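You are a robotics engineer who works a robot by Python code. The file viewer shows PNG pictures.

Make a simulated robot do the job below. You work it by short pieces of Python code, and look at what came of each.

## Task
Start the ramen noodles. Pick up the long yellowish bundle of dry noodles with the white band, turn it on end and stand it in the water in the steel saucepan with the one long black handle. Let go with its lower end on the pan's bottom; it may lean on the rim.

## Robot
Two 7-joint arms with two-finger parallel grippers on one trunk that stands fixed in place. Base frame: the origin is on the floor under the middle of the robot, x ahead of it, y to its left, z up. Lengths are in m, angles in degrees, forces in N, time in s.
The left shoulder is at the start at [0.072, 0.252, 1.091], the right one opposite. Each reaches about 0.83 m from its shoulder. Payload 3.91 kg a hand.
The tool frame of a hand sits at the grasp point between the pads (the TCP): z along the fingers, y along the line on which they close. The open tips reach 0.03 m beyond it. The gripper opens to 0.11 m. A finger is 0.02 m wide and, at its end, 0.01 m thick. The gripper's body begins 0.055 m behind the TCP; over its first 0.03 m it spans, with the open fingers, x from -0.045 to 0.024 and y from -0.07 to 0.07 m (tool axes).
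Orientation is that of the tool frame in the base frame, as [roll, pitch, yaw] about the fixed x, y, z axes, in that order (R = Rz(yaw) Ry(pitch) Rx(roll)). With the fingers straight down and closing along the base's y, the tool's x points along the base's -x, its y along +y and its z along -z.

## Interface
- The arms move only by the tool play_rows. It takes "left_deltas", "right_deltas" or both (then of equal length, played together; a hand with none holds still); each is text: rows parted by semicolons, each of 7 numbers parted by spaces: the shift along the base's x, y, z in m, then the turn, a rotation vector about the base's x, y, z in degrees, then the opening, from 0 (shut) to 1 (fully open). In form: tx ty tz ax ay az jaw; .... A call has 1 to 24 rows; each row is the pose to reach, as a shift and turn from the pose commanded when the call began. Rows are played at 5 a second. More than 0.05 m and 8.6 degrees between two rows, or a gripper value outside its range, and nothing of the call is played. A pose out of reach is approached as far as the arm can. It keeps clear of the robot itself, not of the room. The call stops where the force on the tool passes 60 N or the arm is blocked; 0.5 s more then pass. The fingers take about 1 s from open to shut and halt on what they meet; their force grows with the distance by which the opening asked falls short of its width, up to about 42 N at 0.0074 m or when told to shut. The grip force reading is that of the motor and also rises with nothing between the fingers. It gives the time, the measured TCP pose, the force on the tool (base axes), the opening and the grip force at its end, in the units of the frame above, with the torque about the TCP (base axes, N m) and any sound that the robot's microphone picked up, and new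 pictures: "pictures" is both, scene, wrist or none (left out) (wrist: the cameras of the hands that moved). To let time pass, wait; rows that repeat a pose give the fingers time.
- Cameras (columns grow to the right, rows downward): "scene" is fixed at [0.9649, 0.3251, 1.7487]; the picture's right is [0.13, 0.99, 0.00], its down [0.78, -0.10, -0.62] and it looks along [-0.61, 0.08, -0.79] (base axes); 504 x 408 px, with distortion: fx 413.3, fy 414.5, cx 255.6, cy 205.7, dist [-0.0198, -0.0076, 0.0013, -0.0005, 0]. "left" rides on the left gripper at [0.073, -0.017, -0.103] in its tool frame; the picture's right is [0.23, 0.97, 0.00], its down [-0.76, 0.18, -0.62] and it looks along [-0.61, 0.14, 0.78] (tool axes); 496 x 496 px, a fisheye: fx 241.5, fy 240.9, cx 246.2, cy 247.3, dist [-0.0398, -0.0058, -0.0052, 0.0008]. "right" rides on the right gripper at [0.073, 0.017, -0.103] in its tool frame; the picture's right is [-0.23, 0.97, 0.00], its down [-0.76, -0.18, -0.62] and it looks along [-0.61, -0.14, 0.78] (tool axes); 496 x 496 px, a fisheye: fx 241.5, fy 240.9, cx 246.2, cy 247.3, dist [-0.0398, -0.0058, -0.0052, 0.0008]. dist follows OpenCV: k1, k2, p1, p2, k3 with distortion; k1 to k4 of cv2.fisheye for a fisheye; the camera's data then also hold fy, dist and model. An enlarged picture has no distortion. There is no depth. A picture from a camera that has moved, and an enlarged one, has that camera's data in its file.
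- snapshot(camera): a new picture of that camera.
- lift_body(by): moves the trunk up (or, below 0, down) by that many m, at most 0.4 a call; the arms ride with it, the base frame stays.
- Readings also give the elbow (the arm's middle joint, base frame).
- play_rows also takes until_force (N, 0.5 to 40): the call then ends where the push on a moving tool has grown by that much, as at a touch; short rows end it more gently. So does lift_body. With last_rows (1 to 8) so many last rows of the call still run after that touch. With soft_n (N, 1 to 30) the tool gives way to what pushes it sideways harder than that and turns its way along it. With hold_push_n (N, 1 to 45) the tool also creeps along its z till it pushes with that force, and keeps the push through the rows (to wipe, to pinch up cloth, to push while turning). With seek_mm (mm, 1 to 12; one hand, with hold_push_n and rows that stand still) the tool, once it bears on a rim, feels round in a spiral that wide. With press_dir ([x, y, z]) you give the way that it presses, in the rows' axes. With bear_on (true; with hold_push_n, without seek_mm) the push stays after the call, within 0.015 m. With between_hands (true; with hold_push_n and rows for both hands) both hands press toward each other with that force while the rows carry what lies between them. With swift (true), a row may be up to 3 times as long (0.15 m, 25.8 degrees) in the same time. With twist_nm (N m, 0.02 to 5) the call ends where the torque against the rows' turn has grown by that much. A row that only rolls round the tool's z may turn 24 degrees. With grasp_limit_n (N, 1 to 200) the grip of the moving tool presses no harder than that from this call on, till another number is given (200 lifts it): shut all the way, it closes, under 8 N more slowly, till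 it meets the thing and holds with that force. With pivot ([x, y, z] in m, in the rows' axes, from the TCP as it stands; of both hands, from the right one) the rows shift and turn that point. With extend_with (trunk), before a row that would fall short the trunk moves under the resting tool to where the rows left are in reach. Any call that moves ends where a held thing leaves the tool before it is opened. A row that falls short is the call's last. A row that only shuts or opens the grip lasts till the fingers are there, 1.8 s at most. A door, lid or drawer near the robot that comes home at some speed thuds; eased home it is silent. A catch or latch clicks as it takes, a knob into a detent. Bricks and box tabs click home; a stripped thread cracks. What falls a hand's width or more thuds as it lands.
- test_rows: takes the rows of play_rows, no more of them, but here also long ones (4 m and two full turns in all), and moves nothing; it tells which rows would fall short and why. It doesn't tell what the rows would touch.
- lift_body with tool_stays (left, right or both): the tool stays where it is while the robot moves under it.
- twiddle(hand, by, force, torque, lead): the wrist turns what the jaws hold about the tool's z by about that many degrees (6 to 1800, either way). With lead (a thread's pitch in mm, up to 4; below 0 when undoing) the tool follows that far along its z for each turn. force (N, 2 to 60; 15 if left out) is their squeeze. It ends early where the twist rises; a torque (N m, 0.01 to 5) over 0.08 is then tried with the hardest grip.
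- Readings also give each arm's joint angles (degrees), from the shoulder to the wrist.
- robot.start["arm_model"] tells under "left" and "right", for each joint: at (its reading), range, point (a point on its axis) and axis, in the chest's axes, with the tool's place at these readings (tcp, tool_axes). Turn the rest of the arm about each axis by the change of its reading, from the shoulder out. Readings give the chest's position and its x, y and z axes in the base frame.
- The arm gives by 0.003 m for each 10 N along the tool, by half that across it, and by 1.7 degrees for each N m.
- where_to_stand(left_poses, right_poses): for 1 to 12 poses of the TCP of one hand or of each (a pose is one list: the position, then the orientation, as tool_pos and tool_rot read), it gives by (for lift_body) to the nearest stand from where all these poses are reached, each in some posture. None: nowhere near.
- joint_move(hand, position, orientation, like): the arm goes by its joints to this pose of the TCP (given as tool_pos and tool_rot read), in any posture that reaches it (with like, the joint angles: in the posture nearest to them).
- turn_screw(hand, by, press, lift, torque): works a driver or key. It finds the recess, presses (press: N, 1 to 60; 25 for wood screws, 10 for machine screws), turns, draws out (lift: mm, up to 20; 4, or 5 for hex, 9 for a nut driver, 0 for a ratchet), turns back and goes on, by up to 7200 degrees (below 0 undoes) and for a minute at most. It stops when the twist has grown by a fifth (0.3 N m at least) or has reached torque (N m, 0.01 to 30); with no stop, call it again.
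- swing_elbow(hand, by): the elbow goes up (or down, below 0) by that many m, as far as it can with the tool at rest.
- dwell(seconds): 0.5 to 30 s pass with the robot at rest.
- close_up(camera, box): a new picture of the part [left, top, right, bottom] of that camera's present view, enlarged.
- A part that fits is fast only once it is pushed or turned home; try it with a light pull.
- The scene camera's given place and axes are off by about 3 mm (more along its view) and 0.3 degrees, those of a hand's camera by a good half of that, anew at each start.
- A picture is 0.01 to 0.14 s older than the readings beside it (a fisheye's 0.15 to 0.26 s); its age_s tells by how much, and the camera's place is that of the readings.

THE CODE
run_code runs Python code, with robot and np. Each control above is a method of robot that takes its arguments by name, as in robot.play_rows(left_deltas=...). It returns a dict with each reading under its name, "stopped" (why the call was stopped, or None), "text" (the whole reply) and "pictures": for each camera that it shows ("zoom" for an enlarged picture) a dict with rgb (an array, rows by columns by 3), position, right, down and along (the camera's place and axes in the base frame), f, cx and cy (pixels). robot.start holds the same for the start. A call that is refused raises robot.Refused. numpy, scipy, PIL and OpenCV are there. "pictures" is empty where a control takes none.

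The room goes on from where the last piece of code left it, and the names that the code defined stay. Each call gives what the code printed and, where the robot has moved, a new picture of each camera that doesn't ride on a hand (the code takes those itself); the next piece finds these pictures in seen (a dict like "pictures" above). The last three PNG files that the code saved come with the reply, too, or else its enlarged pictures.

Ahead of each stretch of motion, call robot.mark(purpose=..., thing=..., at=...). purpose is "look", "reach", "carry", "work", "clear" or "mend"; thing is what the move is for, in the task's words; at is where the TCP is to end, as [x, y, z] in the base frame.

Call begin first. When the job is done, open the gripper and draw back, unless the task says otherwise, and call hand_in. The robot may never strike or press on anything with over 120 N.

Request:
begin()

```text
The code runs in /workdir/runs/start0.
clock: 0.0
left_tool_pos: [0.3372, 0.461, 1.1411]
left_tool_rot: [180.0, 0.0, -180.0]
left_contact_force: [1.0, 1.1, -0.1]
left_torque: [0.03, -0.01, -0.02]
left_width: 0.11
left_grasp_force: 0.1
left_joint angles: [48.3, 117.7, 5.9, 110.5, 124.3, -102.2, 21.3]
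left_elbow: [0.0519, 0.5435, 1.2494]
right_tool_pos: [0.4301, 0.0294, 1.1629]
right_tool_rot: [-179.9, 0.1, -179.9]
right_contact_force: [0.3, 0.2, -0.3]
right_torque: [0.01, 0.01, 0.02]
right_width: 0.1096
right_grasp_force: 0.1
right_joint angles: [141.7, 3.7, -70.0, 81.3, -70.6, 113.0, -94.7]
right_elbow: [0.3829, -0.2461, 1.2201]
trunk travel left (down, up): [-0.355, 0.159]
chest position: [0.0542, -0.0001, 1.1007]
chest axes: [[0.8625, 0.0003, -0.506], [-0.0004, 1.0, 0.0], [0.506, 0.0002, 0.8625]]
at 0 s; pictures: scene
```

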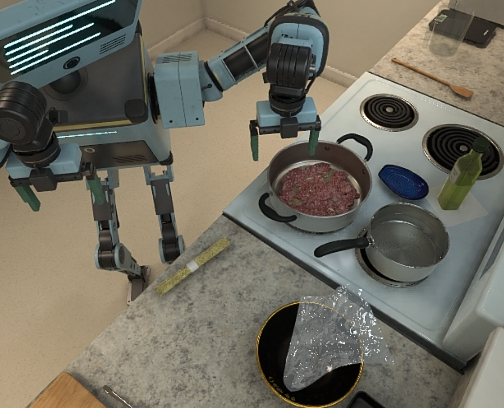

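```python
from PIL import Image
import json
print(robot.start.keys())
print(robot.start['arm_model'])
s=robot.start['pictures']['scene']
print({k:v for k,v in s.items() if k!='rgb'})
def save(p,name,sc=1):
    im=Image.fromarray(p['rgb'])
    if sc!=1: im=im.resize((im.width*sc,im.height*sc),Image.LANCZOS)
    im.save(name)
z1=robot.close_up(camera='scene',box=[140,215,250,305])['pictures']['zoom']
z2=robot.close_up(camera='scene',box=[300,180,465,305])['pictures']['zoom']
print({k:v for k,v in z1.items() if k!='rgb'},z1['rgb'].shape)
print({k:v for k,v in z2.items() if k!='rgb'},z2['rgb'].shape)
save(z1,'z1.png');save(z2,'z2.png');save(s,'s.png',2)
```

```text
dict_keys(['stopped', 'text', 'clock', 'left_tool_pos', 'left_tool_rot', 'left_contact_force', 'left_torque', 'left_width', 'left_grasp_force', 'left_joint angles', 'left_elbow', 'right_tool_pos', 'right_tool_rot', 'right_contact_force', 'right_torque', 'right_width', 'right_grasp_force', 'right_joint angles', 'right_elbow', 'trunk travel left (down, up)', 'chest position', 'chest axes', 'pictures', 'arm_model'])
{'left': {'at': [48.32, 117.72, 5.86, 110.47, 124.35, -102.24, 21.32], 'range': [[-66.0, 170.0], [-23.0, 147.0], [-147.0, 147.0], [2.0, 144.0], [-164.0, 164.0], [-115.0, 115.0], [-172.0, 172.0]], 'point': [[0.02, 0.182, 0.0], [0.02, 0.252, 0.0], [-0.0147, 0.3404, 0.0309], [-0.0778, 0.5452, 0.127], [-0.0147, 0.5348, 0.2075], [0.127, 0.4608, 0.342], [0.1548, 0.4608, 0.2946]], 'axis': [[0.0, -1.0, 0.0], [0.665, 0.0, 0.7468], [0.3474, -0.8852, -0.3093], [0.7256, 0.4627, -0.5094], [-0.678, 0.3541, -0.6442], [-0.3122, -0.9321, -0.1838], [-0.5066, -0.0003, 0.8622]], 'slides': [False, False, False, False, False, False, False], 'tcp': [0.2232, 0.4608, 0.1782], 'tool_axes': [[-0.8622, -0.0014, -0.5066], [-0.0014,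 1.0, -0.0005], [0.5066, 0.0003, -0.8622]]}, 'right': {'at': [141.69, 3.73, -70.03, 81.26, -70.59, 113.03, -94.69], 'range': [[-66.0, 170.0], [-23.0, 147.0], [-147.0, 147.0], [2.0, 144.0], [-164.0, 164.0], [-115.0, 115.0], [-172.0, 172.0]], 'point': [[0.02, -0.182, 0.0], [0.02, -0.252, 0.0], [0.0818, -0.2585, 0.0782], [0.2189, -0.2455, 0.2684], [0.2252, -0.1616, 0.3274], [0.1974, 0.03, 0.4058], [0.2252, 0.03, 0.3584]], 'axis': [[0.0, -1.0, 0.0], [0.7847, 0.0, -0.6199], [0.6185, -0.0651, 0.7831], [-0.7513, -0.3408, 0.5651], [-0.1334, 0.9171, 0.3756], [-0.8593, 0.0818, -0.505], [0.5067, 0.0003, -0.8621]], 'slides': [False, False, False, False, False, False, False], 'tcp': [0.2936, 0.0301, 0.242], 'tool_axes': [[-0.8621, 0.0001, -0.5067], [-0.0001, 1.0, 0.0003], [0.5067, 0.0003, -0.8621]]}}
{'position': array([0.9649, 0.3251, 1.7487]), 'right': array([0.1269, 0.9919, 0.    ]), 'down': array([ 0.7812, -0.1   , -0.6163]), 'along': array([-0.6113,  0.0782, -0.7875]), 'f': 413.3, 'cx': 255.6, 'cy': 205.7, 'fy': 414.5, 'dist': array([-0.0198, -0.0076,  0.0013, -0.0005,  0.    ]), 'model': 'radial', 'age_s': 0.025}
{'position': array([0.9649, 0.3251, 1.7487]), 'right': array([0.1269, 0.9919, 0.    ]), 'down': array([ 0.7812, -0.1   , -0.6163]), 'along': array([-0.6113,  0.0782, -0.7875]), 'f': 1876.4, 'cx': 527.4, 'cy': -42.0, 'age_s': 0.025} (408, 504, 3)
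{'position': array([0.9649, 0.3251, 1.7487]), 'right': array([0.1269, 0.9919, 0.    ]), 'down': array([ 0.7812, -0.1   , -0.6163]), 'along': array([-0.6113,  0.0782, -0.7875]), 'f': 1250.8, 'cx': -134.6, 'cy': 92.6, 'age_s': 0.025} (408, 504, 3)
at 0 s; pictures: z1.png, z2.png, s.png
```

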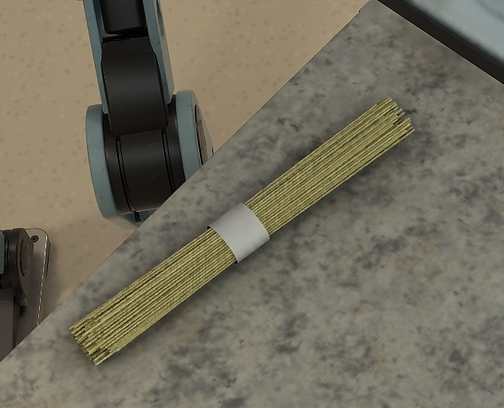

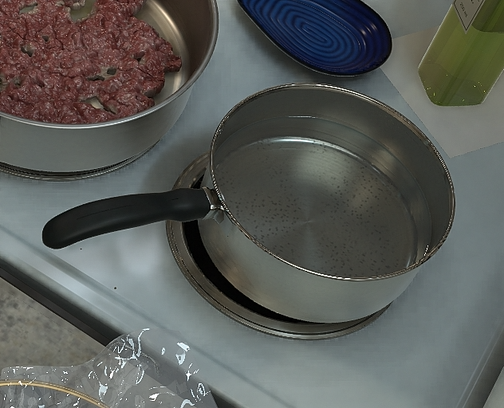

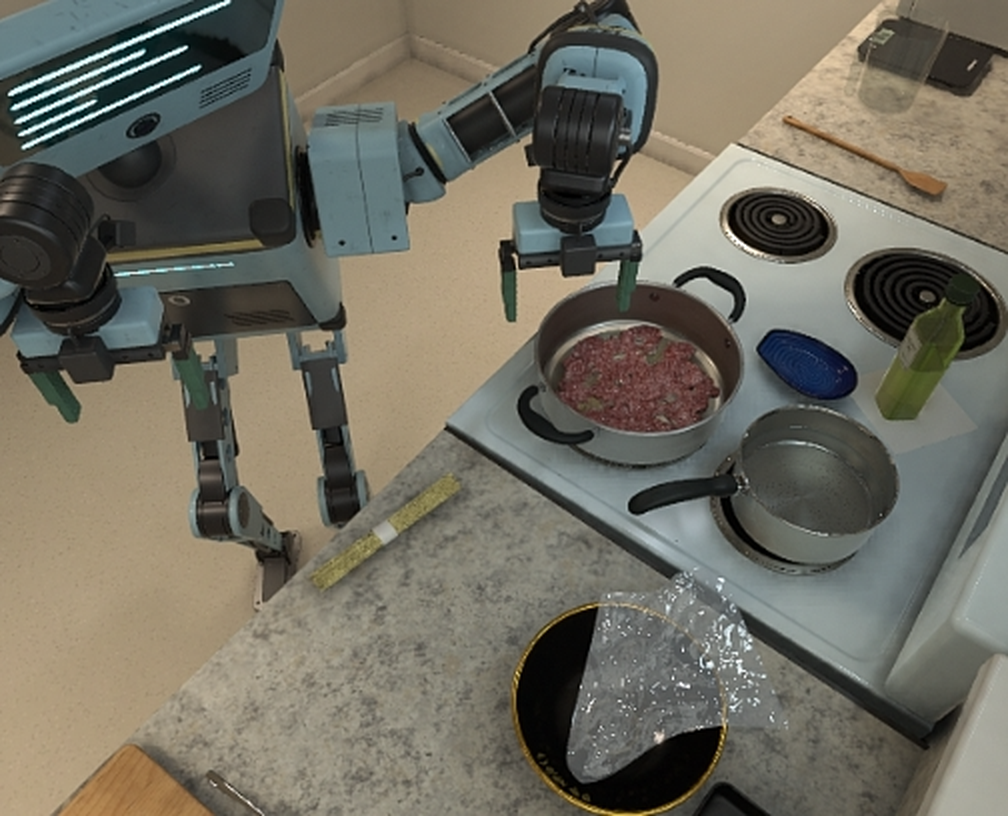

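```python
L0=robot.snapshot(camera='left')['pictures']['left']
R0=robot.snapshot(camera='right')['pictures']['right']
for p in (L0,R0): print({k:v for k,v in p.items() if k!='rgb'})
save(L0,'l.png',2);save(R0,'r.png',2)
```

```text
{'position': array([0.2659, 0.4446, 1.2452]), 'right': array([-2.292e-01,  9.733e-01, -6.000e-04]), 'down': array([0.7612, 0.1796, 0.6231]), 'along': array([ 0.6066,  0.1424, -0.7822]), 'f': 241.5, 'cx': 246.2, 'cy': 247.3, 'fy': 240.9, 'dist': array([-0.0398, -0.0058, -0.0052,  0.0008]), 'model': 'fisheye', 'age_s': 0.213}
{'position': array([0.3584, 0.0453, 1.2643]), 'right': array([ 2.267e-01,  9.739e-01, -7.000e-04]), 'down': array([ 0.7613, -0.1767,  0.6238]), 'along': array([ 0.6075, -0.142 , -0.7815]), 'f': 241.5, 'cx': 246.2, 'cy': 247.3, 'fy': 240.9, 'dist': array([-0.0398, -0.0058, -0.0052,  0.0008]), 'model': 'fisheye', 'age_s': 0.229}
at 0 s; pictures: l.png, r.png
```

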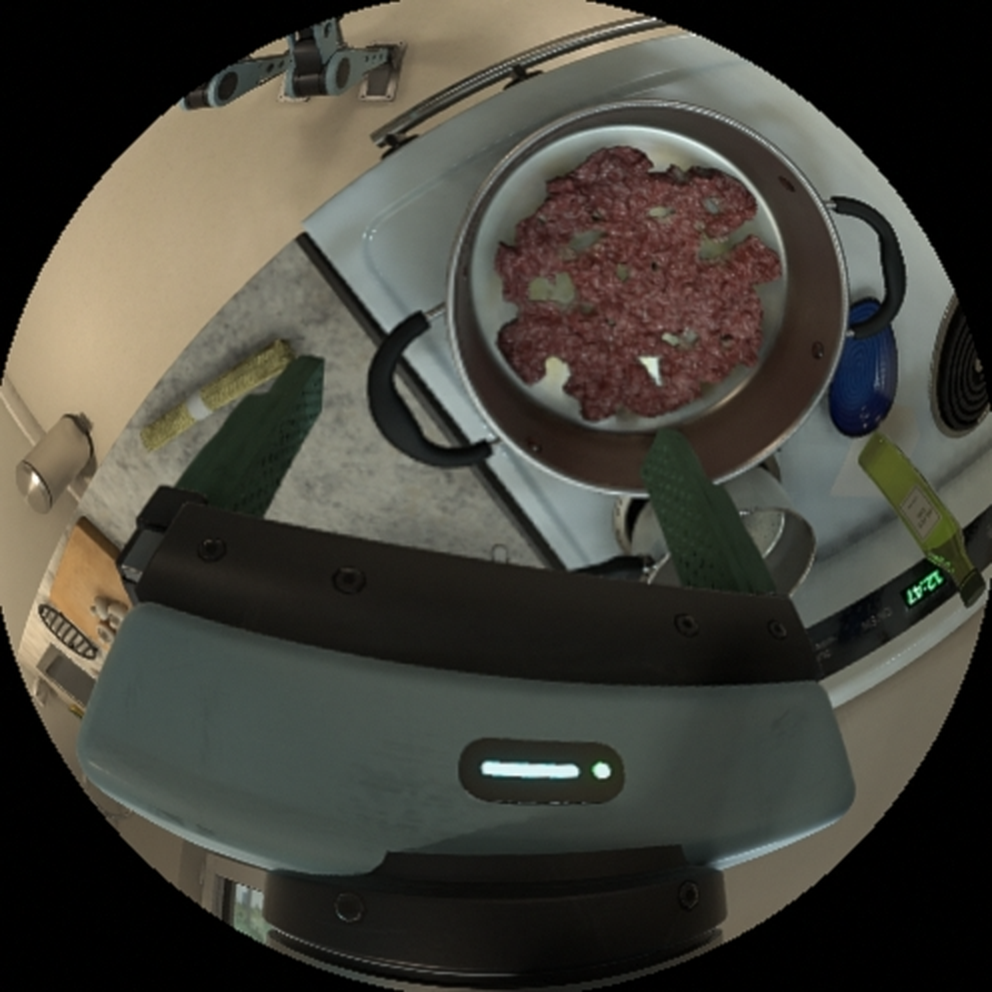

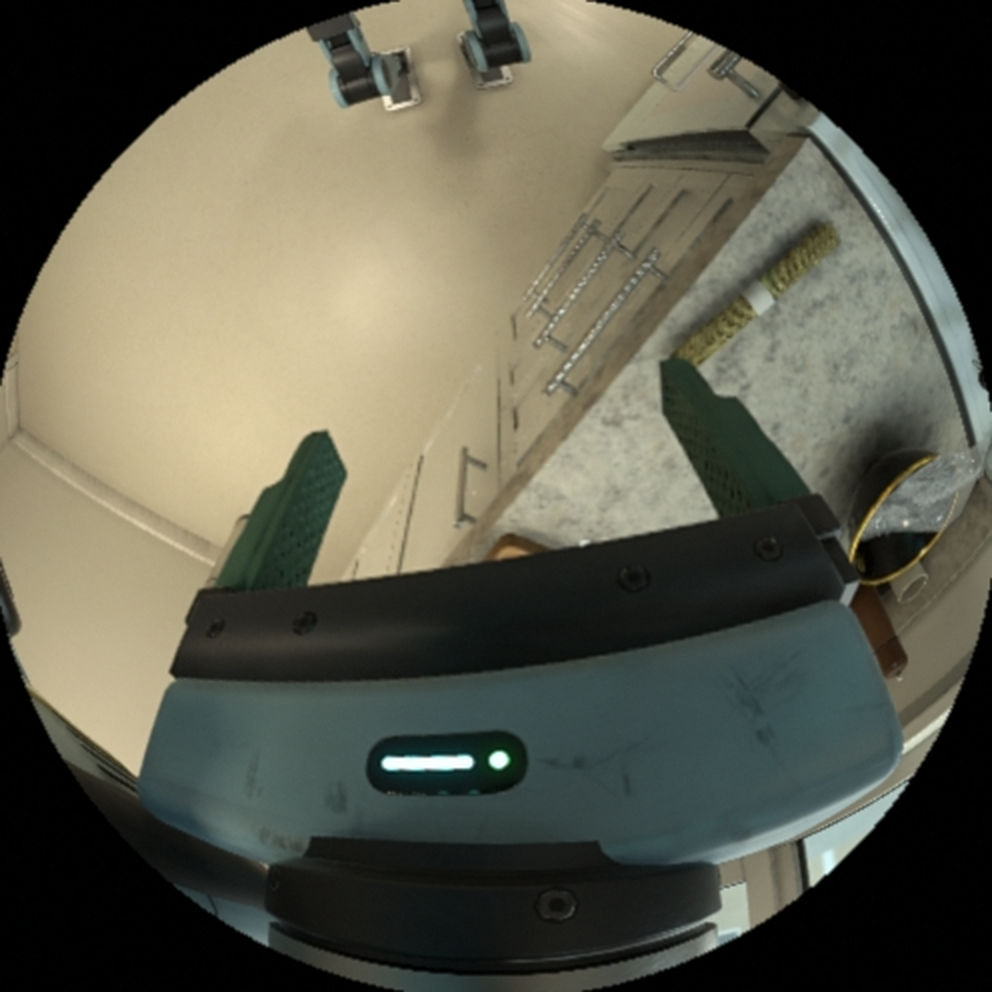

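```python
import cv2
from scipy.spatial.transform import Rotation as Rot
from scipy.optimize import least_squares
def ray(p,u,v):
    K=np.array([[p['f'],0,p['cx']],[0,p.get('fy',p['f']),p['cy']],[0,0,1.]])
    pt=np.array([[[u,v]]],float)
    m=p.get('model')
    if m=='fisheye': x,y=cv2.fisheye.undistortPoints(pt,K,np.array(p['dist'],float))[0,0]
    elif m: x,y=cv2.undistortPoints(pt,K,np.array(p['dist'],float))[0,0]
    else: x,y=(u-p['cx'])/p['f'],(v-p['cy'])/p.get('fy',p['f'])
    d=x*np.array(p['right'])+y*np.array(p['down'])+np.array(p['along'])
    return np.array(p['position'],float),d/np.linalg.norm(d)
def proj(p,X):
    X=np.atleast_2d(np.array(X,float))-p['position']
    C=np.stack([X@p['right'],X@p['down'],X@p['along']],1)
    K=np.array([[p['f'],0,p['cx']],[0,p.get('fy',p['f']),p['cy']],[0,0,1.]])
    m=p.get('model')
    if m=='fisheye': return cv2.fisheye.projectPoints(C[None],np.zeros(3),np.zeros(3),K,np.array(p['dist'],float))[0][0]
    return cv2.projectPoints(C,np.zeros(3),np.zeros(3),K,np.array(p['dist'],float) if m else None)[0][:,0]
def tri(rs):
    A=np.zeros((3,3));b=np.zeros(3)
    for o,d in rs:
        M=np.eye(3)-np.outer(d,d);A+=M;b+=M@o
    X=np.linalg.solve(A,b)
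    return X,[round(float(np.linalg.norm(np.cross(X-o,d))),4) for o,d in rs]
def onz(p,u,v,z):
    o,d=ray(p,u,v);return o+d*(z-o[2])/d[2]
np.set_printoptions(precision=4,suppress=True,linewidth=150)
zl=robot.close_up(camera='left',box=[60,150,160,240])['pictures']['zoom']
zr=robot.close_up(camera='right',box=[325,100,430,195])['pictures']['zoom']
zl2=robot.close_up(camera='left',box=[280,210,420,320])['pictures']['zoom']
for p in (zl,zr,zl2): print({k:v for k,v in p.items() if k!='rgb'},p['rgb'].shape)
save(zl,'a.png',2);save(zr,'b.png',2);save(zl2,'c.png',2)
```

```text
{'position': array([0.2659, 0.4446, 1.2452]), 'right': array([-0.2292,  0.9733, -0.0006]), 'down': array([0.7612, 0.1796, 0.6231]), 'along': array([ 0.6066,  0.1424, -0.7822]), 'f': 657.3, 'cx': 742.5, 'cy': 452.8, 'age_s': 0.213} (496, 496, 3)
{'position': array([0.3584, 0.0453, 1.2643]), 'right': array([ 0.2267,  0.9739, -0.0007]), 'down': array([ 0.7613, -0.1767,  0.6238]), 'along': array([ 0.6075, -0.142 , -0.7815]), 'f': 517.4, 'cx': -179.4, 'cy': 578.8, 'age_s': 0.229} (496, 496, 3)
{'position': array([0.2659, 0.4446, 1.2452]), 'right': array([-0.2292,  0.9733, -0.0006]), 'down': array([0.7612, 0.1796, 0.6231]), 'along': array([ 0.6066,  0.1424, -0.7822]), 'f': 607.6, 'cx': -86.0, 'cy': 186.2, 'age_s': 0.213} (496, 496, 3)
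at 0 s; pictures: a.png, b.png, c.png
```

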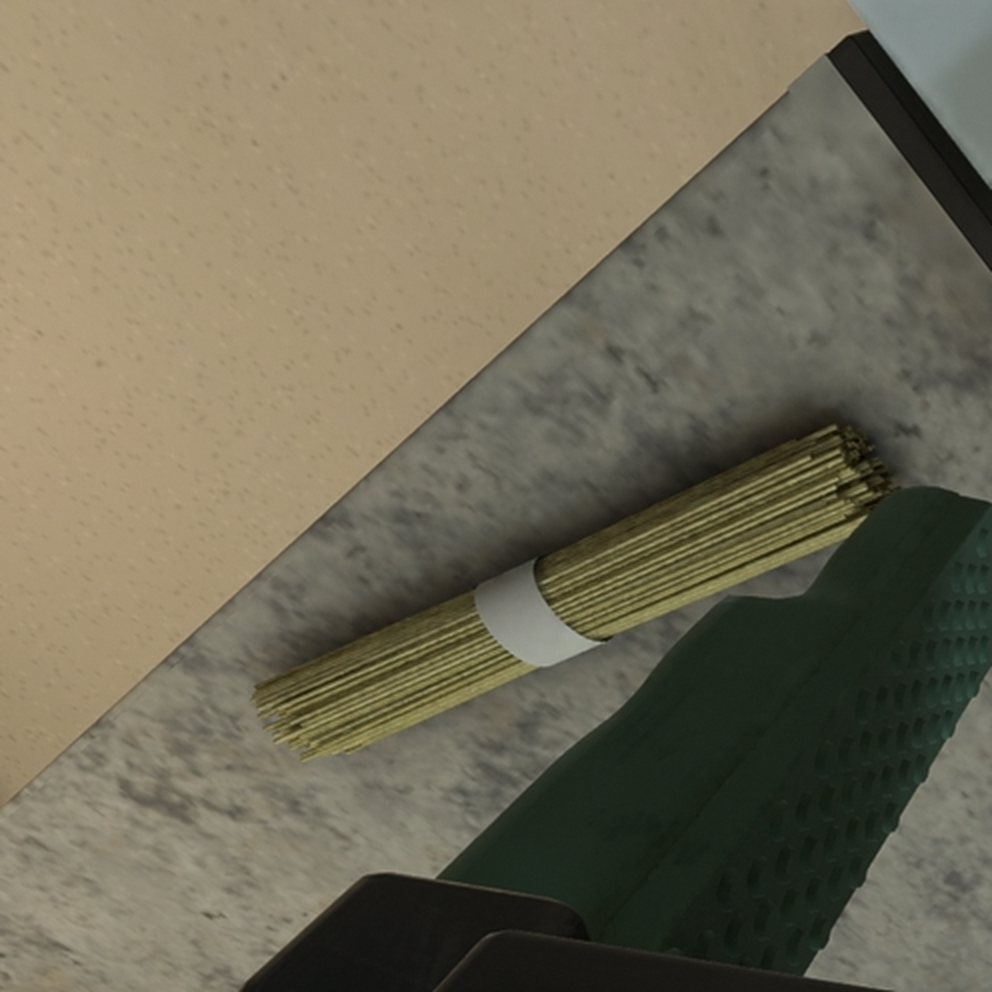

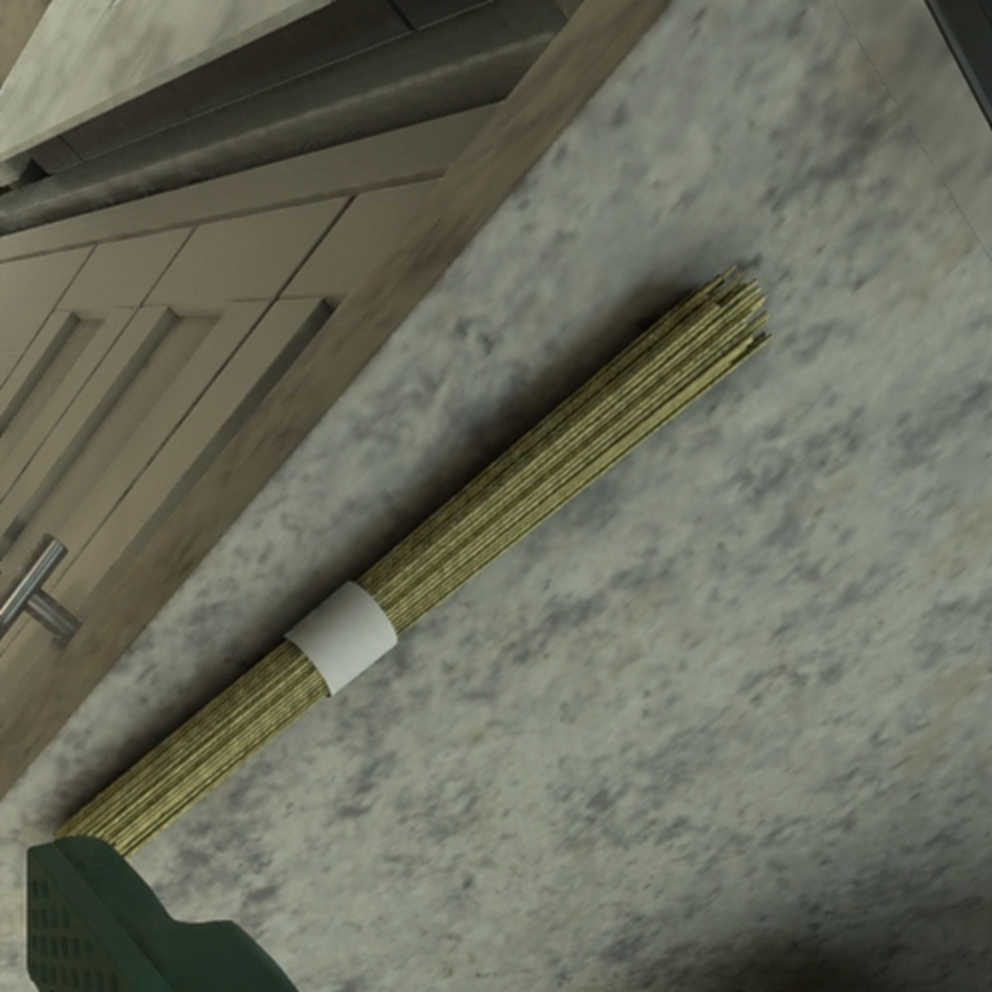

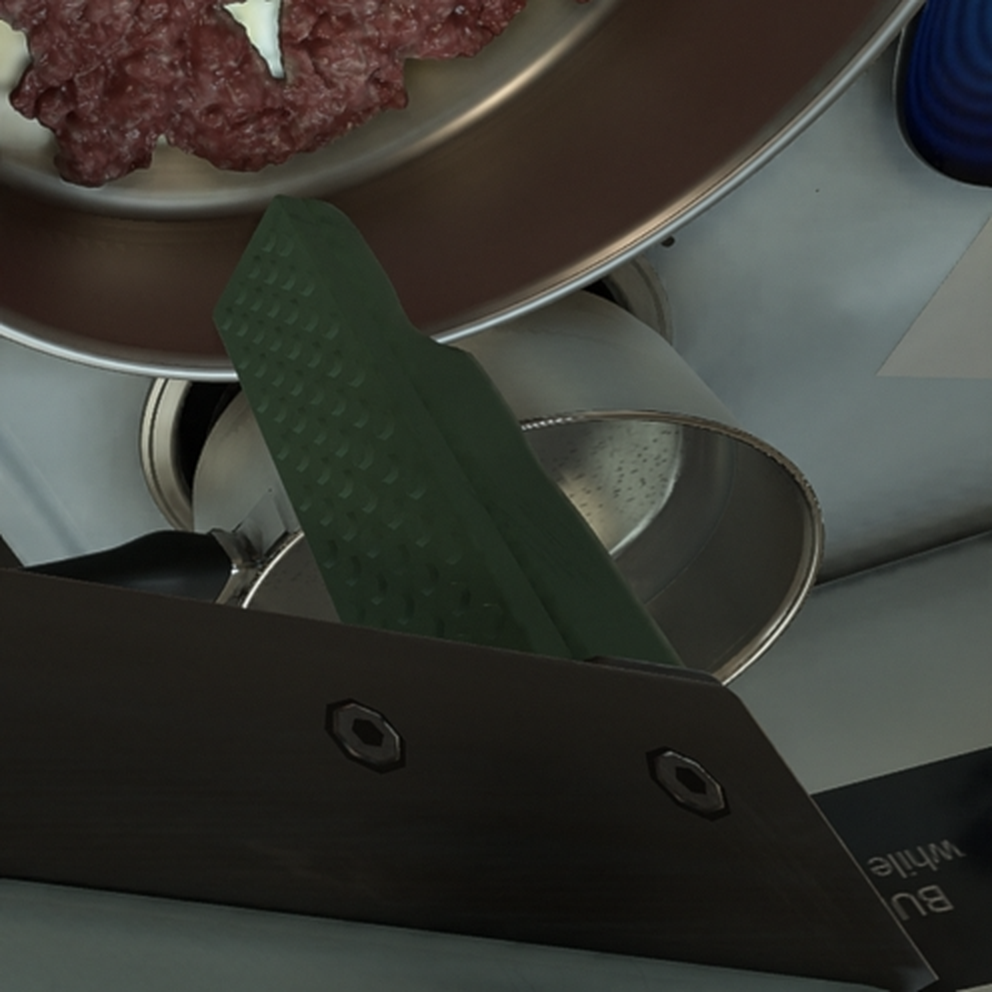

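```python
h=lambda u,v:((u+.5)/2-.5,(v+.5)/2-.5)
C=tri([ray(z1,238,232),ray(zl,*h(542,613)),ray(zr,*h(342,638))]);print('band',C)
A=tri([ray(z1,401,114),ray(zl,*h(868,468)),ray(zr,*h(750,300))]);print('A',A)
B=tri([ray(z1,84,346),ray(zl,*h(278,724))]);print('B',B)
print(np.linalg.norm(A[0]-B[0]))
d=np.dot(C[0]-z1['position'],z1['along']);print('dia',d*np.hypot(237-207,263-227)/z1['f'])
# rim fit
rs=[(209,165),(219,124),(250,96),(305,84),(360,94),(410,122),(445,165),(455,205),(446,243),(415,270),(360,281),(300,268),(250,238),(220,200)]
rl=[(524,426),(600,413),(680,417),(750,439),(800,478),(821,535),(805,595),(765,648),(725,682),(300,533),(270,565),(246,603)]
def res(q):
    cx,cy,cz,r=q;out=[]
    for u,v in rs: out.append(np.linalg.norm(onz(z2,u,v,cz)[:2]-[cx,cy])-r)
    for u,v in rl: out.append(np.linalg.norm(onz(zl2,*h(u,v),cz)[:2]-[cx,cy])-r)
    return out
f=least_squares(res,[.5,.65,1.0,.09]);print(f.x,f.fun)
print('corner',tri([ray(s,223,214.5),ray(zl,*h(828,55))]))
```

```text
band (array([0.4771, 0.2373, 0.9208]), [0.0035, 0.0023, 0.0018])
A (array([0.4167, 0.3245, 0.9203]), [0.0036, 0.0027, 0.0014])
B (array([0.5298, 0.162 , 0.9239]), [0.0041, 0.0041])
0.19806698777029094
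dia 0.023556429603933064
[0.5034 0.7212 0.9986 0.0853] [-0.0004  0.0005  0.0013  0.0021  0.003   0.0037  0.0034  0.0028  0.0029  0.0012 -0.0013 -0.0031 -0.0026 -0.0019 -0.0005 -0.0001 -0.0011 -0.0022
 -0.0028 -0.0029 -0.003  -0.003  -0.003   0.0022  0.0024  0.0025]
corner (array([0.3312, 0.3193, 0.9127]), [0.0039, 0.0039])
at 0 s; pictures: none, as the robot has not moved
```

```python
z3=robot.close_up(camera='scene',box=[215,120,385,258])['pictures']['zoom']
zl3=robot.close_up(camera='left',box=[140,110,300,270])['pictures']['zoom']
z4=robot.close_up(camera='scene',box=[350,190,460,295])['pictures']['zoom']
save(z3,'a.png',2);save(zl3,'b.png',2);save(z4,'c.png',2)
```

```text
at 0 s; pictures: a.png, b.png, c.png
```

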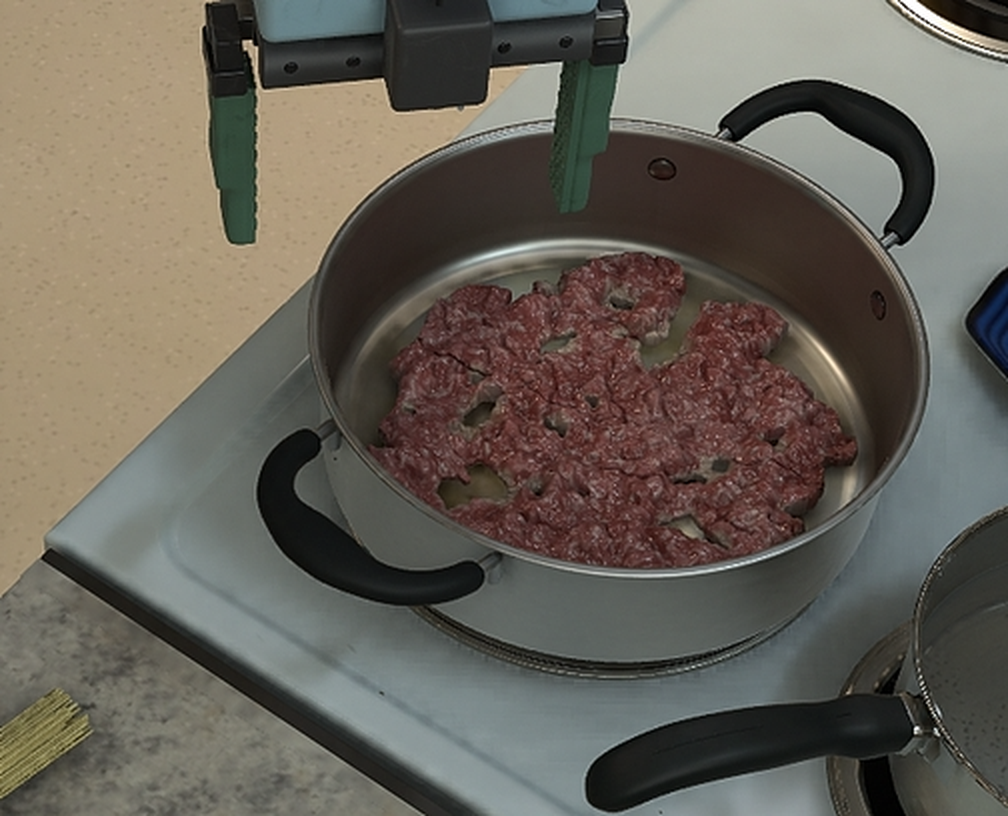

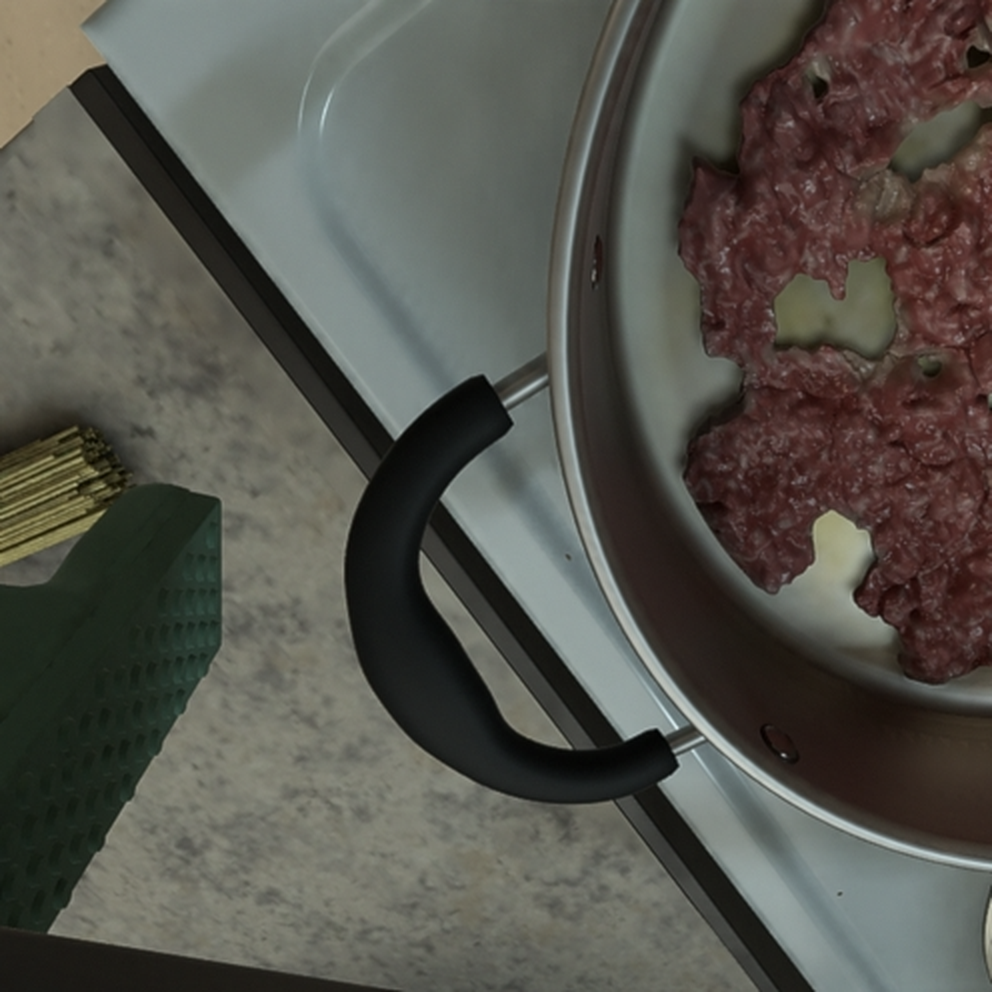

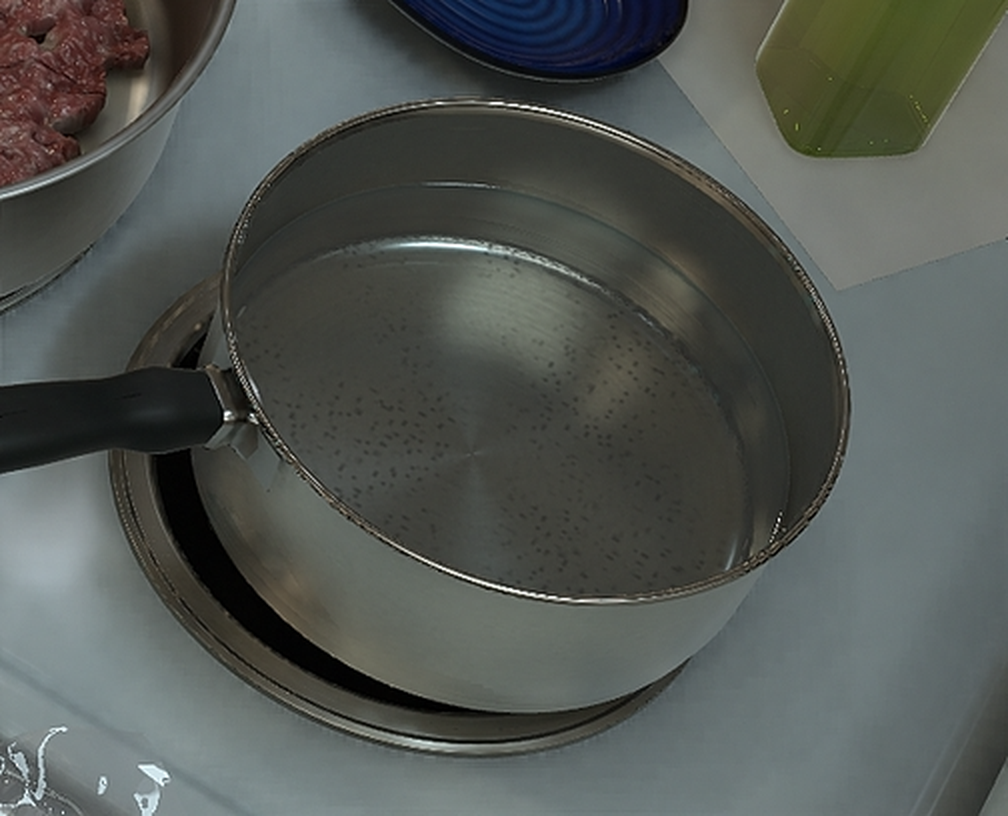

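```python
P={'h1':[(z3,311,440),(zl3,498,402)],'h2':[(z3,482,572),(zl3,668,748)],'speck':[(z3,383,693),(zl3,568,557)],'corner':[(z3,41,557),(zl3,69,87)],
'rivet1':[(z3,662,169),(L0,787,183)],'rivet2':[(z3,879,304),(L0,818,350)],'hole':[(z3,537,489),(zl3,930,366)],'cap':[(s,964,283),(L0,972,596)]}
for k,v in P.items(): print(k,tri([ray(p,*h(a,b)) for p,a,b in v]))
t=np.array(robot.start['left_tool_pos'])
print('finger tips',proj(z3,[t+[0,-.06,-.03],t+[0,.06,-.03],t+[0.01,-.06,-.03],t+[0.01,.06,-.03]])*2+.5)
for k,(u,v) in dict(a=(345,570),b=(380,705),c=(480,790),d=(400,440)).items(): print('handle outer',onz(zl3,*h(u,v),1.02))
rs4=[(225,290),(250,205),(330,130),(470,101),(600,124),(720,190),(810,290),(847,400),(826,490),(750,566),(600,600),(480,581),(380,538),(290,458),(240,370)]
for cz in (0.99,1.0,1.01):
    f=least_squares(lambda q:[np.linalg.norm(onz(z4,*h(u,v),cz)[:2]-q[:2])-q[2] for u,v in rs4],[.5,.7,.08]);print(cz,f.x,np.abs(f.fun).max())
    print('  bottom centre',tri([ray(z4,*h(473,455)),(np.array([*f.x[:2],0]),np.array([0,0,1.]))]))
rp=[(311,320),(345,222),(450,146),(600,121),(750,152),(870,235),(927,370),(890,475),(790,545),(640,573),(500,550),(380,475)]
f=least_squares(lambda q:[np.linalg.norm(onz(z3,*h(u,v),1.025)[:2]-q[:2])-q[2] for u,v in rp],[.4,.5,.1]);print('pot',f.x)
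print('pan handle end',onz(z3,*h(600,785),1.02))
print('bowl',onz(s,310,355,1.0),onz(s,256,350,1.0),onz(s,345,285,1.02))
print('back of stove',onz(s,445,345,.93),onz(s,500,245,.93))
```

```text
h1 (array([0.3502, 0.43  , 0.9968]), [0.0021, 0.0021])
h2 (array([0.4235, 0.4839, 0.9958]), [0.0038, 0.0038])
speck (array([0.4183, 0.4512, 0.9119]), [0.0028, 0.0028])
corner (array([0.3306, 0.3179, 0.9133]), [0.0024, 0.0024])
rivet1 (array([0.1988, 0.6127, 0.9764]), [0.002, 0.002])
rivet2 (array([0.2952, 0.6838, 0.9803]), [0.0023, 0.0023])
hole (array([0.3382, 0.5298, 0.933 ]), [0.003, 0.003])
cap (array([0.3725, 0.898 , 1.1261]), [0.005, 0.005])
finger tips [[228.5314 220.3298]
 [551.2621 190.8004]
 [231.9484 239.8886]
 [556.8475 209.9524]]
handle outer [0.3815 0.4044 1.02  ]
handle outer [0.4112 0.4138 1.02  ]
handle outer [0.4284 0.4376 1.02  ]
handle outer [0.353  0.4127 1.02  ]
0.99 [0.496  0.7282 0.0862] 0.0008154730045756564
  bottom centre (array([0.4962, 0.7285, 0.9277]), [0.0004, 0.0004])
1.0 [0.5021 0.7229 0.085 ] 0.0008047246723119628
  bottom centre (array([0.5024, 0.7232, 0.9385]), [0.0004, 0.0004])
1.01 [0.5083 0.7176 0.0839] 0.0007939763624203316
  bottom centre (array([0.5086, 0.7179, 0.9493]), [0.0004, 0.0004])
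pot [0.3327 0.5569 0.1217]
pan handle end [0.5366 0.506  1.02  ]
bowl [0.7331 0.4534 1.    ] [0.7118 0.3582 1.    ] [0.6155 0.5456 1.02  ]
back of stove [0.7275 0.738  0.93  ] [0.5186 0.9642 0.93  ]
at 0 s; pictures: none, as the robot has not moved
```

```python
def adj(p,q):
    # q: small rotation (deg, camera axes) and shift (m, camera axes)
    M=np.stack([p['right'],p['down'],p['along']],1)
    M2=M@Rot.from_rotvec(q[:3],degrees=True).as_matrix()
    o={k:v for k,v in p.items()}
    o['right'],o['down'],o['along']=M2.T
    o['position']=p['position']+M@q[3:6]
    return o
obs={k:[('S',v[0][0],h(*v[0][1:])),('L',v[1][0],h(*v[1][1:]))] for k,v in P.items() if k!='cap'}
obs['C']=[('S',z1,(238,232)),('L',zl,h(542,613)),('R',zr,h(342,638))]
obs['A']=[('S',z1,(401,114)),('L',zl,h(868,468)),('R',zr,h(750,300))]
obs['B']=[('S',z1,(84,346)),('L',zl,h(278,724))]
rimobs=[('S',z4,[h(*a) for a in rs4]),('L',zl2,[h(*a) for a in rl])]
known=[('S',z3,h(241,240),t+[0.007,-.06,-.03]),('S',z3,h(571,209),t+[0.007,.06,-.03])]
def solve(obs,rimobs,known):
    names=list(obs)
    def unpack(x): return {'S':x[:6],'L':x[6:12],'R':x[12:18]},x[18:22],dict(zip(names,x[22:].reshape(-1,3)))
    def res(x):
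        cam,rim,pts=unpack(x);o=[]
        for k,sc in (('S',1),('L',.55),('R',.55)): o+=list(cam[k]/(np.array([.3,.3,.3,.003,.003,.005])*sc))
        for n in names:
            for c,p,uv in obs[n]:
                a,d=ray(adj(p,cam[c]),*uv);o+=list(np.cross(pts[n]-a,d)/.0008)
        for c,p,uv,X in known:
            a,d=ray(adj(p,cam[c]),*uv);o+=list(np.cross(X-a,d)/.0015)
        for c,p,uvs in rimobs:
            pp=adj(p,cam[c])
            for uv in uvs: o.append((np.linalg.norm(onz(pp,*uv,rim[2])[:2]-rim[:2])-rim[3])/.0008)
        return o
    x0=np.r_[np.zeros(18),.5,.72,1,.085,np.concatenate([tri([ray(p,*uv) for c,p,uv in obs[n]])[0] for n in names])]
    f=least_squares(res,x0,x_scale='jac');print('cost',f.cost,np.abs(f.fun).max())
    return unpack(f.x)
cam,rim,pts=solve(obs,rimobs,known);print(cam,rim);[print(k,v) for k,v in pts.items()]
print(np.linalg.norm(pts['A']-pts['B']))
Z4=adj(z4,cam['S'])
print('bottom',tri([ray(Z4,*h(473,455)),(np.array([*rim[:2],0]),np.array([0,0,1.]))]))
def fitzr(pp,uvs):
    f=least_squares(lambda q:[np.linalg.norm(onz(pp,*h(u,v),q[0])[:2]-rim[:2])-q[1] for u,v in uvs],[.95,.08]);return f.x,np.abs(f.fun).max()
print('water',fitzr(Z4,[(250,250),(340,196),(440,182),(520,192),(620,237),(700,305),(765,390),(790,480)]))
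print('fillet',fitzr(Z4,[(262,292),(330,255),(420,242),(520,255),(600,290),(660,335),(715,405),(742,480),(733,555)]))
print('outer bottom',fitzr(Z4,[(192,470),(215,540),(280,620),(380,683),(480,710),(560,712),(640,692)]))
```

```text
cost 9.354287964572874 1.215144035205209
{'S': array([ 0.0181, -0.1796,  0.1956, -0.0022, -0.0014,  0.0002]), 'L': array([ 0.0187,  0.1254, -0.0161, -0.    , -0.0002, -0.001 ]), 'R': array([ 0.0186,  0.0468,  0.0165,  0.0006, -0.0001, -0.0013])} [0.5017 0.7167 1.0016 0.0846]
h1 [0.3487 0.4277 0.9977]
h2 [0.4217 0.4815 0.9969]
speck [0.4167 0.4488 0.913 ]
corner [0.3291 0.3152 0.9133]
rivet1 [0.1993 0.6084 0.9807]
rivet2 [0.2943 0.6796 0.9831]
hole [0.3368 0.5271 0.9349]
C [0.4758 0.2359 0.923 ]
A [0.4154 0.3228 0.9226]
B [0.5287 0.1592 0.9243]
0.19905223319831186
bottom (array([0.5019, 0.7169, 0.9401]), [0.0003, 0.0003])
water (array([0.9607, 0.084 ]), np.float64(0.0028035234527524072))
fillet (array([0.9426, 0.0767]), np.float64(0.0009744888937435747))
outer bottom (array([0.9319, 0.0814]), np.float64(0.00048998876723369))
at 0 s; pictures: none, as the robot has not moved
```

```python
AM=robot.start['arm_model']['left']
q0=np.array(AM['at']);RNG=np.array(AM['range']);PT=np.array(AM['point']);AX=np.array(AM['axis'])
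chp=np.array(robot.start['chest position']);chR=np.array(robot.start['chest axes']).T
def fk(q,chp=chp,chR=chR):
    R=np.eye(3);tt=np.zeros(3);js=[]
    for i in range(7):
        js.append(R@PT[i]+tt)
        Ri=Rot.from_rotvec(AX[i]/np.linalg.norm(AX[i])*np.radians(q[i]-q0[i])).as_matrix()
        tt=R@(PT[i]-Ri@PT[i])+tt;R=R@Ri
    return chp+chR@(R@np.array(AM['tcp'])+tt),chR@R@np.array(AM['tool_axes']).T,chp+np.array(js)@chR.T
print(fk(q0))
def ik(p,R,qi,w=.0003):
    def r(q):
        a,b,_=fk(q);return np.r_[(a-p)*10,Rot.from_matrix(b@R.T).as_rotvec()*3,(q-qi)*w]
    f=least_squares(r,np.clip(qi,RNG[:,0]+2.1,RNG[:,1]-2.1),bounds=(RNG[:,0]+2,RNG[:,1]-2));return f.x,np.abs(f.fun[:6]).max()
ez=np.array([0,0,1.])
u=pts['B']-pts['A'];u[2]=0;u/=np.linalg.norm(u)
def graspR(al,u):
    a=np.radians(al);z=-np.cos(a)*ez-np.sin(a)*u;x=-np.cos(a)*u+np.sin(a)*ez
    return np.stack([x,np.cross(z,x),z],1)
def placeR(al,yaw):
    a=np.radians(al);d=np.array([np.cos(np.radians(yaw)),np.sin(np.radians(yaw)),0])
    z=np.cos(a)*d-np.sin(a)*ez;x=-np.cos(a)*ez-np.sin(a)*d
    return np.stack([x,np.cross(z,x),z],1)
for al in (15,25,30,35):
    Rg=graspR(al,u);g=pts['B']-u*.055-Rg[:,2]*.024
    q,e=ik(g,Rg,q0);print(al,g,q.round(0),round(e,4),'elbow',fk(q)[2][3],'wrist',fk(q)[2][5])
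    for yaw in (0,20,40):
        Rp=placeR(al,yaw);p=np.r_[rim[:2],.938+.144]-Rp[:,2]*.024+Rp[:,1]*.08
        q2,e=ik(p,Rp,q);print('    ',yaw,p,q2.round(0),round(e,4),'elbow',fk(q2)[2][3],'wrist',fk(q2)[2][5],round(np.degrees(Rot.from_matrix(Rp@Rg.T).magnitude())))
```

```text
(array([0.3367, 0.4608, 1.1415]), array([[-1.    , -0.0019,  0.0007],
       [-0.0018,  1.    ,  0.0003],
       [-0.0007,  0.0003, -1.    ]]), array([[0.0714, 0.1819, 1.0906],
       [0.0713, 0.2519, 1.0906],
       [0.057 , 0.3403, 1.1348],
       [0.0511, 0.5451, 1.2496],
       [0.1463, 0.5347, 1.2871],
       [0.3366, 0.4608, 1.3314],
       [0.3366, 0.4608, 1.2765]]))
15 [0.5009 0.1993 0.9474] [ -53.  145.   88.   97.   98. -106.    7.] 0.0091 elbow [0.3592 0.4184 1.1235] wrist [0.5282 0.1601 1.131 ]
     0 [0.4785 0.7967 1.0882] [-39.  85.  83.  57. 138. -45. -59.] 0.0004 elbow [0.0749 0.586  1.0878] wrist [0.295  0.7967 1.1374] 102
     20 [0.4525 0.7839 1.0882] [-38.  74.  84.  84.  87. -29.  -5.] 0.0002 elbow [0.0151 0.5803 1.0651] wrist [0.2801 0.7212 1.1374] 112
     40 [0.4325 0.7631 1.0882] [-33.  71.  80. 101.  38. -45.  46.] 0.0003 elbow [0.0036 0.5767 1.051 ] wrist [0.2919 0.6452 1.1375] 123
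25 [0.5032 0.1961 0.946 ] [ -55.  145.   89.   97.   97. -113.    8.] 0.2238 elbow [0.3603 0.4183 1.1126] wrist [0.5293 0.1602 1.1211]
     0 [0.4799 0.7967 1.0921] [-46.  89.  96.  53. 122. -55. -48.] 0.0002 elbow [0.0953 0.5851 1.0993] wrist [0.3078 0.7967 1.1724] 102
     20 [0.4539 0.7844 1.0921] [-41.  78.  91.  80.  87. -44.  -4.] 0.0002 elbow [0.0344 0.5838 1.0787] wrist [0.2921 0.7256 1.1725] 112
     40 [0.4336 0.764  1.0921] [-40.  75.  90.  97.  51. -54.  38.] 0.0002 elbow [0.0188 0.5814 1.072 ] wrist [0.3017 0.6534 1.1725] 123
30 [0.5042 0.1945 0.945 ] [ -53.  145.   85.   98.   99. -113.    8.] 0.3235 elbow [0.3593 0.4184 1.1224] wrist [0.5292 0.1608 1.1147]
     0 [0.4809 0.7967 1.094 ] [-44.  92.  97.  50. 115. -61. -45.] 0.0002 elbow [0.1096 0.5836 1.1049] wrist [0.3164 0.7967 1.189 ] 102
     20 [0.4548 0.7847 1.094 ] [-39.  81.  92.  77.  86. -51.  -5.] 0.0002 elbow [0.0482 0.5852 1.083 ] wrist [0.3002 0.7285 1.189 ] 112
     40 [0.4343 0.7646 1.094 ] [-39.  78.  91.  94.  56. -60.  33.] 0.0002 elbow [0.0312 0.5833 1.076 ] wrist [0.3083 0.6589 1.189 ] 123
35 [0.5052 0.1931 0.9439] [ -51.  145.   81.   98.  100. -113.    7.] 0.4224 elbow [0.3581 0.4187 1.1306] wrist [0.5284 0.1622 1.1077]
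     0 [0.482  0.7967 1.0958] [-41.  95.  96.  46. 109. -67. -43.] 0.0003 elbow [0.1258 0.5808 1.1128] wrist [0.3264 0.7967 1.2047] 102
     20 [0.4558 0.7851 1.0958] [-37.  84.  92.  74.  85. -58.  -5.] 0.0001 elbow [0.0637 0.586  1.0887] wrist [0.3096 0.732  1.2048] 112
     40 [0.4352 0.7653 1.0958] [-37.  80.  92.  90.  60. -66.  30.] 0.0002 elbow [0.045  0.5849 1.0807] wrist [0.316  0.6654 1.2048] 123
at 0 s; pictures: none, as the robot has not moved
```

```python
F=np.diag([-1.,-1,1])
def path_ik(poses,q,n=12):
    out=[q]
    for (p0,Ra),(p1,Rb) in zip(poses[:-1],poses[1:]):
        rv=Rot.from_matrix(Rb@Ra.T).as_rotvec()
        for s_ in np.linspace(0,1,n+1)[1:]:
            q,e=ik(p0+(p1-p0)*s_,Rot.from_rotvec(rv*s_).as_matrix()@Ra,q)
        out.append((q,e))
    return out[1:]
p0=np.array(robot.start['left_tool_pos']);Rs=Rot.from_euler('xyz',robot.start['left_tool_rot'],degrees=True).as_matrix()
HL=adj(zl3,cam['L'])
hand_pts=np.array([onz(HL,*h(*a),1.0) for a in [(345,570),(380,705),(480,790),(400,440),(355,640),(360,500),(480,378)]]);print(hand_pts)
for flip in (1,0):
  for al in (10,20,30):
    Rg=graspR(al,-u)@(F if flip else np.eye(3));g=pts['A']+u*.06-Rg[:,2]*.023
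    c=g+Rg@[.073,-.017,-.103]
    print('camtop' if flip else 'cambelow',al,'cam',c,'dist to handle',np.linalg.norm(hand_pts-c,axis=1).min().round(3))
    for yaw in (40,60,80):
        Rp=placeR(al,yaw)@(F if flip else np.eye(3));p=np.r_[rim[:2],.938+.139]-Rp[:,2]*.023-placeR(al,yaw)[:,1]*.08
        o=path_ik([(p0,Rs),(g,Rg),(g+[0,0,.1],Rg),(p+[0,0,.1],Rp),(p,Rp)],q0)
        if yaw==40: print('  grasp',o[0][0].round(0),round(o[0][1],3),fk(o[0][0])[2][3])
        print('    ',yaw,o[2][0].round(0),round(o[2][1],3),o[3][0].round(0),round(o[3][1],3),'elbow',fk(o[3][0])[2][3],'wrist',fk(o[3][0])[2][5])
```

```text
[[0.3912 0.4011 1.    ]
 [0.4235 0.4114 1.    ]
 [0.4423 0.4375 1.    ]
 [0.3601 0.4101 1.    ]
 [0.4078 0.4045 1.    ]
 [0.3746 0.4032 1.    ]
 [0.3443 0.4243 1.    ]]
camtop 10 cam [0.3822 0.3409 1.034 ] dist to handle 0.07
  grasp [ -6. 130.  30. 122. 113. -54.  -7.] 0.0 [0.2238 0.4985 1.2567]
     40 [ 36. 117.  -7. 105.  33. -50. -88.] 0.0 [ 34. 106. -12. 109.  16. -55. -81.] 0.0 elbow [0.0953 0.5734 1.1786] wrist [0.3925 0.5205 1.114 ]
     60 [ 13. 133.   2.  94.  43. -63. -73.] 0.0 [  3. 128.   2.  98.  32. -67. -60.] 0.0 elbow [0.1948 0.512  1.2602] wrist [0.4662 0.495  1.114 ]
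     80 [ -5. 144.   4.  74.  60. -72. -72.] 0.0 [-13. 142.   4.  79.  55. -72. -59.] 0.0 elbow [0.2746 0.4566 1.2592] wrist [0.5441 0.4962 1.114 ]
camtop 20 cam [0.372  0.3556 1.016 ] dist to handle 0.05
  grasp [ -3. 122.  27. 125. 110. -48.  -9.] 0.0 [0.1951 0.5279 1.2327]
     40 [  34.  113.    4.  100.   51.  -55. -109.] 0.0 [  35.  102.   -4.  106.   34.  -56. -100.] 0.0 elbow [0.0956 0.5778 1.1606] wrist [0.3999 0.5267 1.1499]
     60 [ 13. 130.   8.  89.  56. -63. -88.] 0.0 [  5. 125.   6.  95.  44. -63. -74.] 0.0 elbow [0.181  0.5218 1.2542] wrist [0.471  0.5033 1.1499]
     80 [ -4. 141.  10.  69.  69. -71. -84.] 0.0 [-11. 139.   8.  76.  63. -70. -69.] 0.0 elbow [0.2605 0.4678 1.2616] wrist [0.5458 0.5057 1.1499]
camtop 30 cam [0.3637 0.3676 0.9952] dist to handle 0.038
  grasp [  1. 113.  23. 128. 108. -42. -13.] 0.0 [0.166  0.5526 1.2013]
     40 [  27.  113.   15.   93.   65.  -61. -122.] 0.0 [  27.  103.    8.  101.   50.  -59. -113.] 0.0 elbow [0.106  0.5753 1.167 ] wrist [0.4119 0.5368 1.1835]
     60 [  11.  129.   14.   82.   69.  -65. -102.] 0.0 [  6. 124.  11.  90.  58. -62. -87.] 0.0 elbow [0.1778 0.5247 1.2515] wrist [0.4788 0.5169 1.1835]
     80 [ -5. 140.  14.  62.  79. -72. -95.] 0.0 [-10. 137.  12.  71.  73. -68. -80.] 0.0 elbow [0.2532 0.4748 1.2606] wrist [0.5485 0.5212 1.1835]
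cambelow 10 cam [0.492  0.2421 1.0594] dist to handle 0.192
  grasp [  3. 145.  14. 122. 131. -39. 160.] 0.0 [0.225  0.437  1.3225]
     40 [ 31. 132. -15. 105.  31. -42. 110.] 0.0 [ 26. 119. -15. 109.  14. -51. 117.] 0.0 elbow [0.1132 0.5463 1.243 ] wrist [0.3924 0.5206 1.114 ]
     60 [ 12. 141.  -7.  94.  47. -56. 114.] 0.0 [  2. 136.  -5.  98.  35. -62. 128.] 0.0 elbow [0.2104 0.484  1.2866] wrist [0.4661 0.495  1.114 ]
     80 [ -4. 145.   3.  74.  61. -71. 108.] 0.0 [-13. 143.   2.  79.  56. -71. 122.] 0.0 elbow [0.2766 0.4524 1.2618] wrist [0.544  0.4962 1.114 ]
cambelow 20 cam [0.478  0.2622 1.066 ] dist to handle 0.172
  grasp [  7. 145.   5. 125. 143. -26. 145.] 0.0 [0.2068 0.4407 1.3307]
     40 [ 30. 136. -15. 100.  55. -34.  93.] 0.0 [ 26. 123. -14. 106.  33. -43. 105.] 0.0 elbow [0.1129 0.5348 1.2634] wrist [0.3998 0.5268 1.1498]
     60 [ 13. 143.  -6.  89.  64. -51. 100.] 0.0 [  5. 138.  -6.  95.  50. -53. 117.] 0.0 elbow [0.2027 0.4765 1.3002] wrist [0.4709 0.5034 1.1498]
     80 [ -3. 145.   4.  69.  74. -67.  98.] 0.0 [-10. 143.   2.  76.  68. -66. 113.] 0.0 elbow [0.2676 0.4519 1.2726] wrist [0.5457 0.5057 1.1498]
cambelow 30 cam [0.4637 0.283  1.0682] dist to handle 0.15
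  grasp [ 10. 140.  -0. 128. 154. -19. 129.] 0.0 [0.1896 0.4666 1.3177]
     40 [ 27. 140. -14.  93.  85. -32.  69.] 0.0 [ 23. 131. -15. 101.  57. -34.  92.] 0.0 elbow [0.1273 0.5067 1.2994] wrist [0.4118 0.5368 1.1835]
     60 [ 12. 144.  -6.  82.  85. -49.  83.] 0.0 [  6. 142.  -9.  90.  69. -45. 103.] 0.0 elbow [0.2041 0.4624 1.3135] wrist [0.4787 0.517  1.1835]
     80 [ -4. 145.   5.  62.  88. -67.  86.] 0.0 [ -9. 143.   2.  71.  81. -62. 101.] 0.0 elbow [0.2626 0.4523 1.2775] wrist [0.5484 0.5212 1.1835]
at 0 s; pictures: none, as the robot has not moved
```

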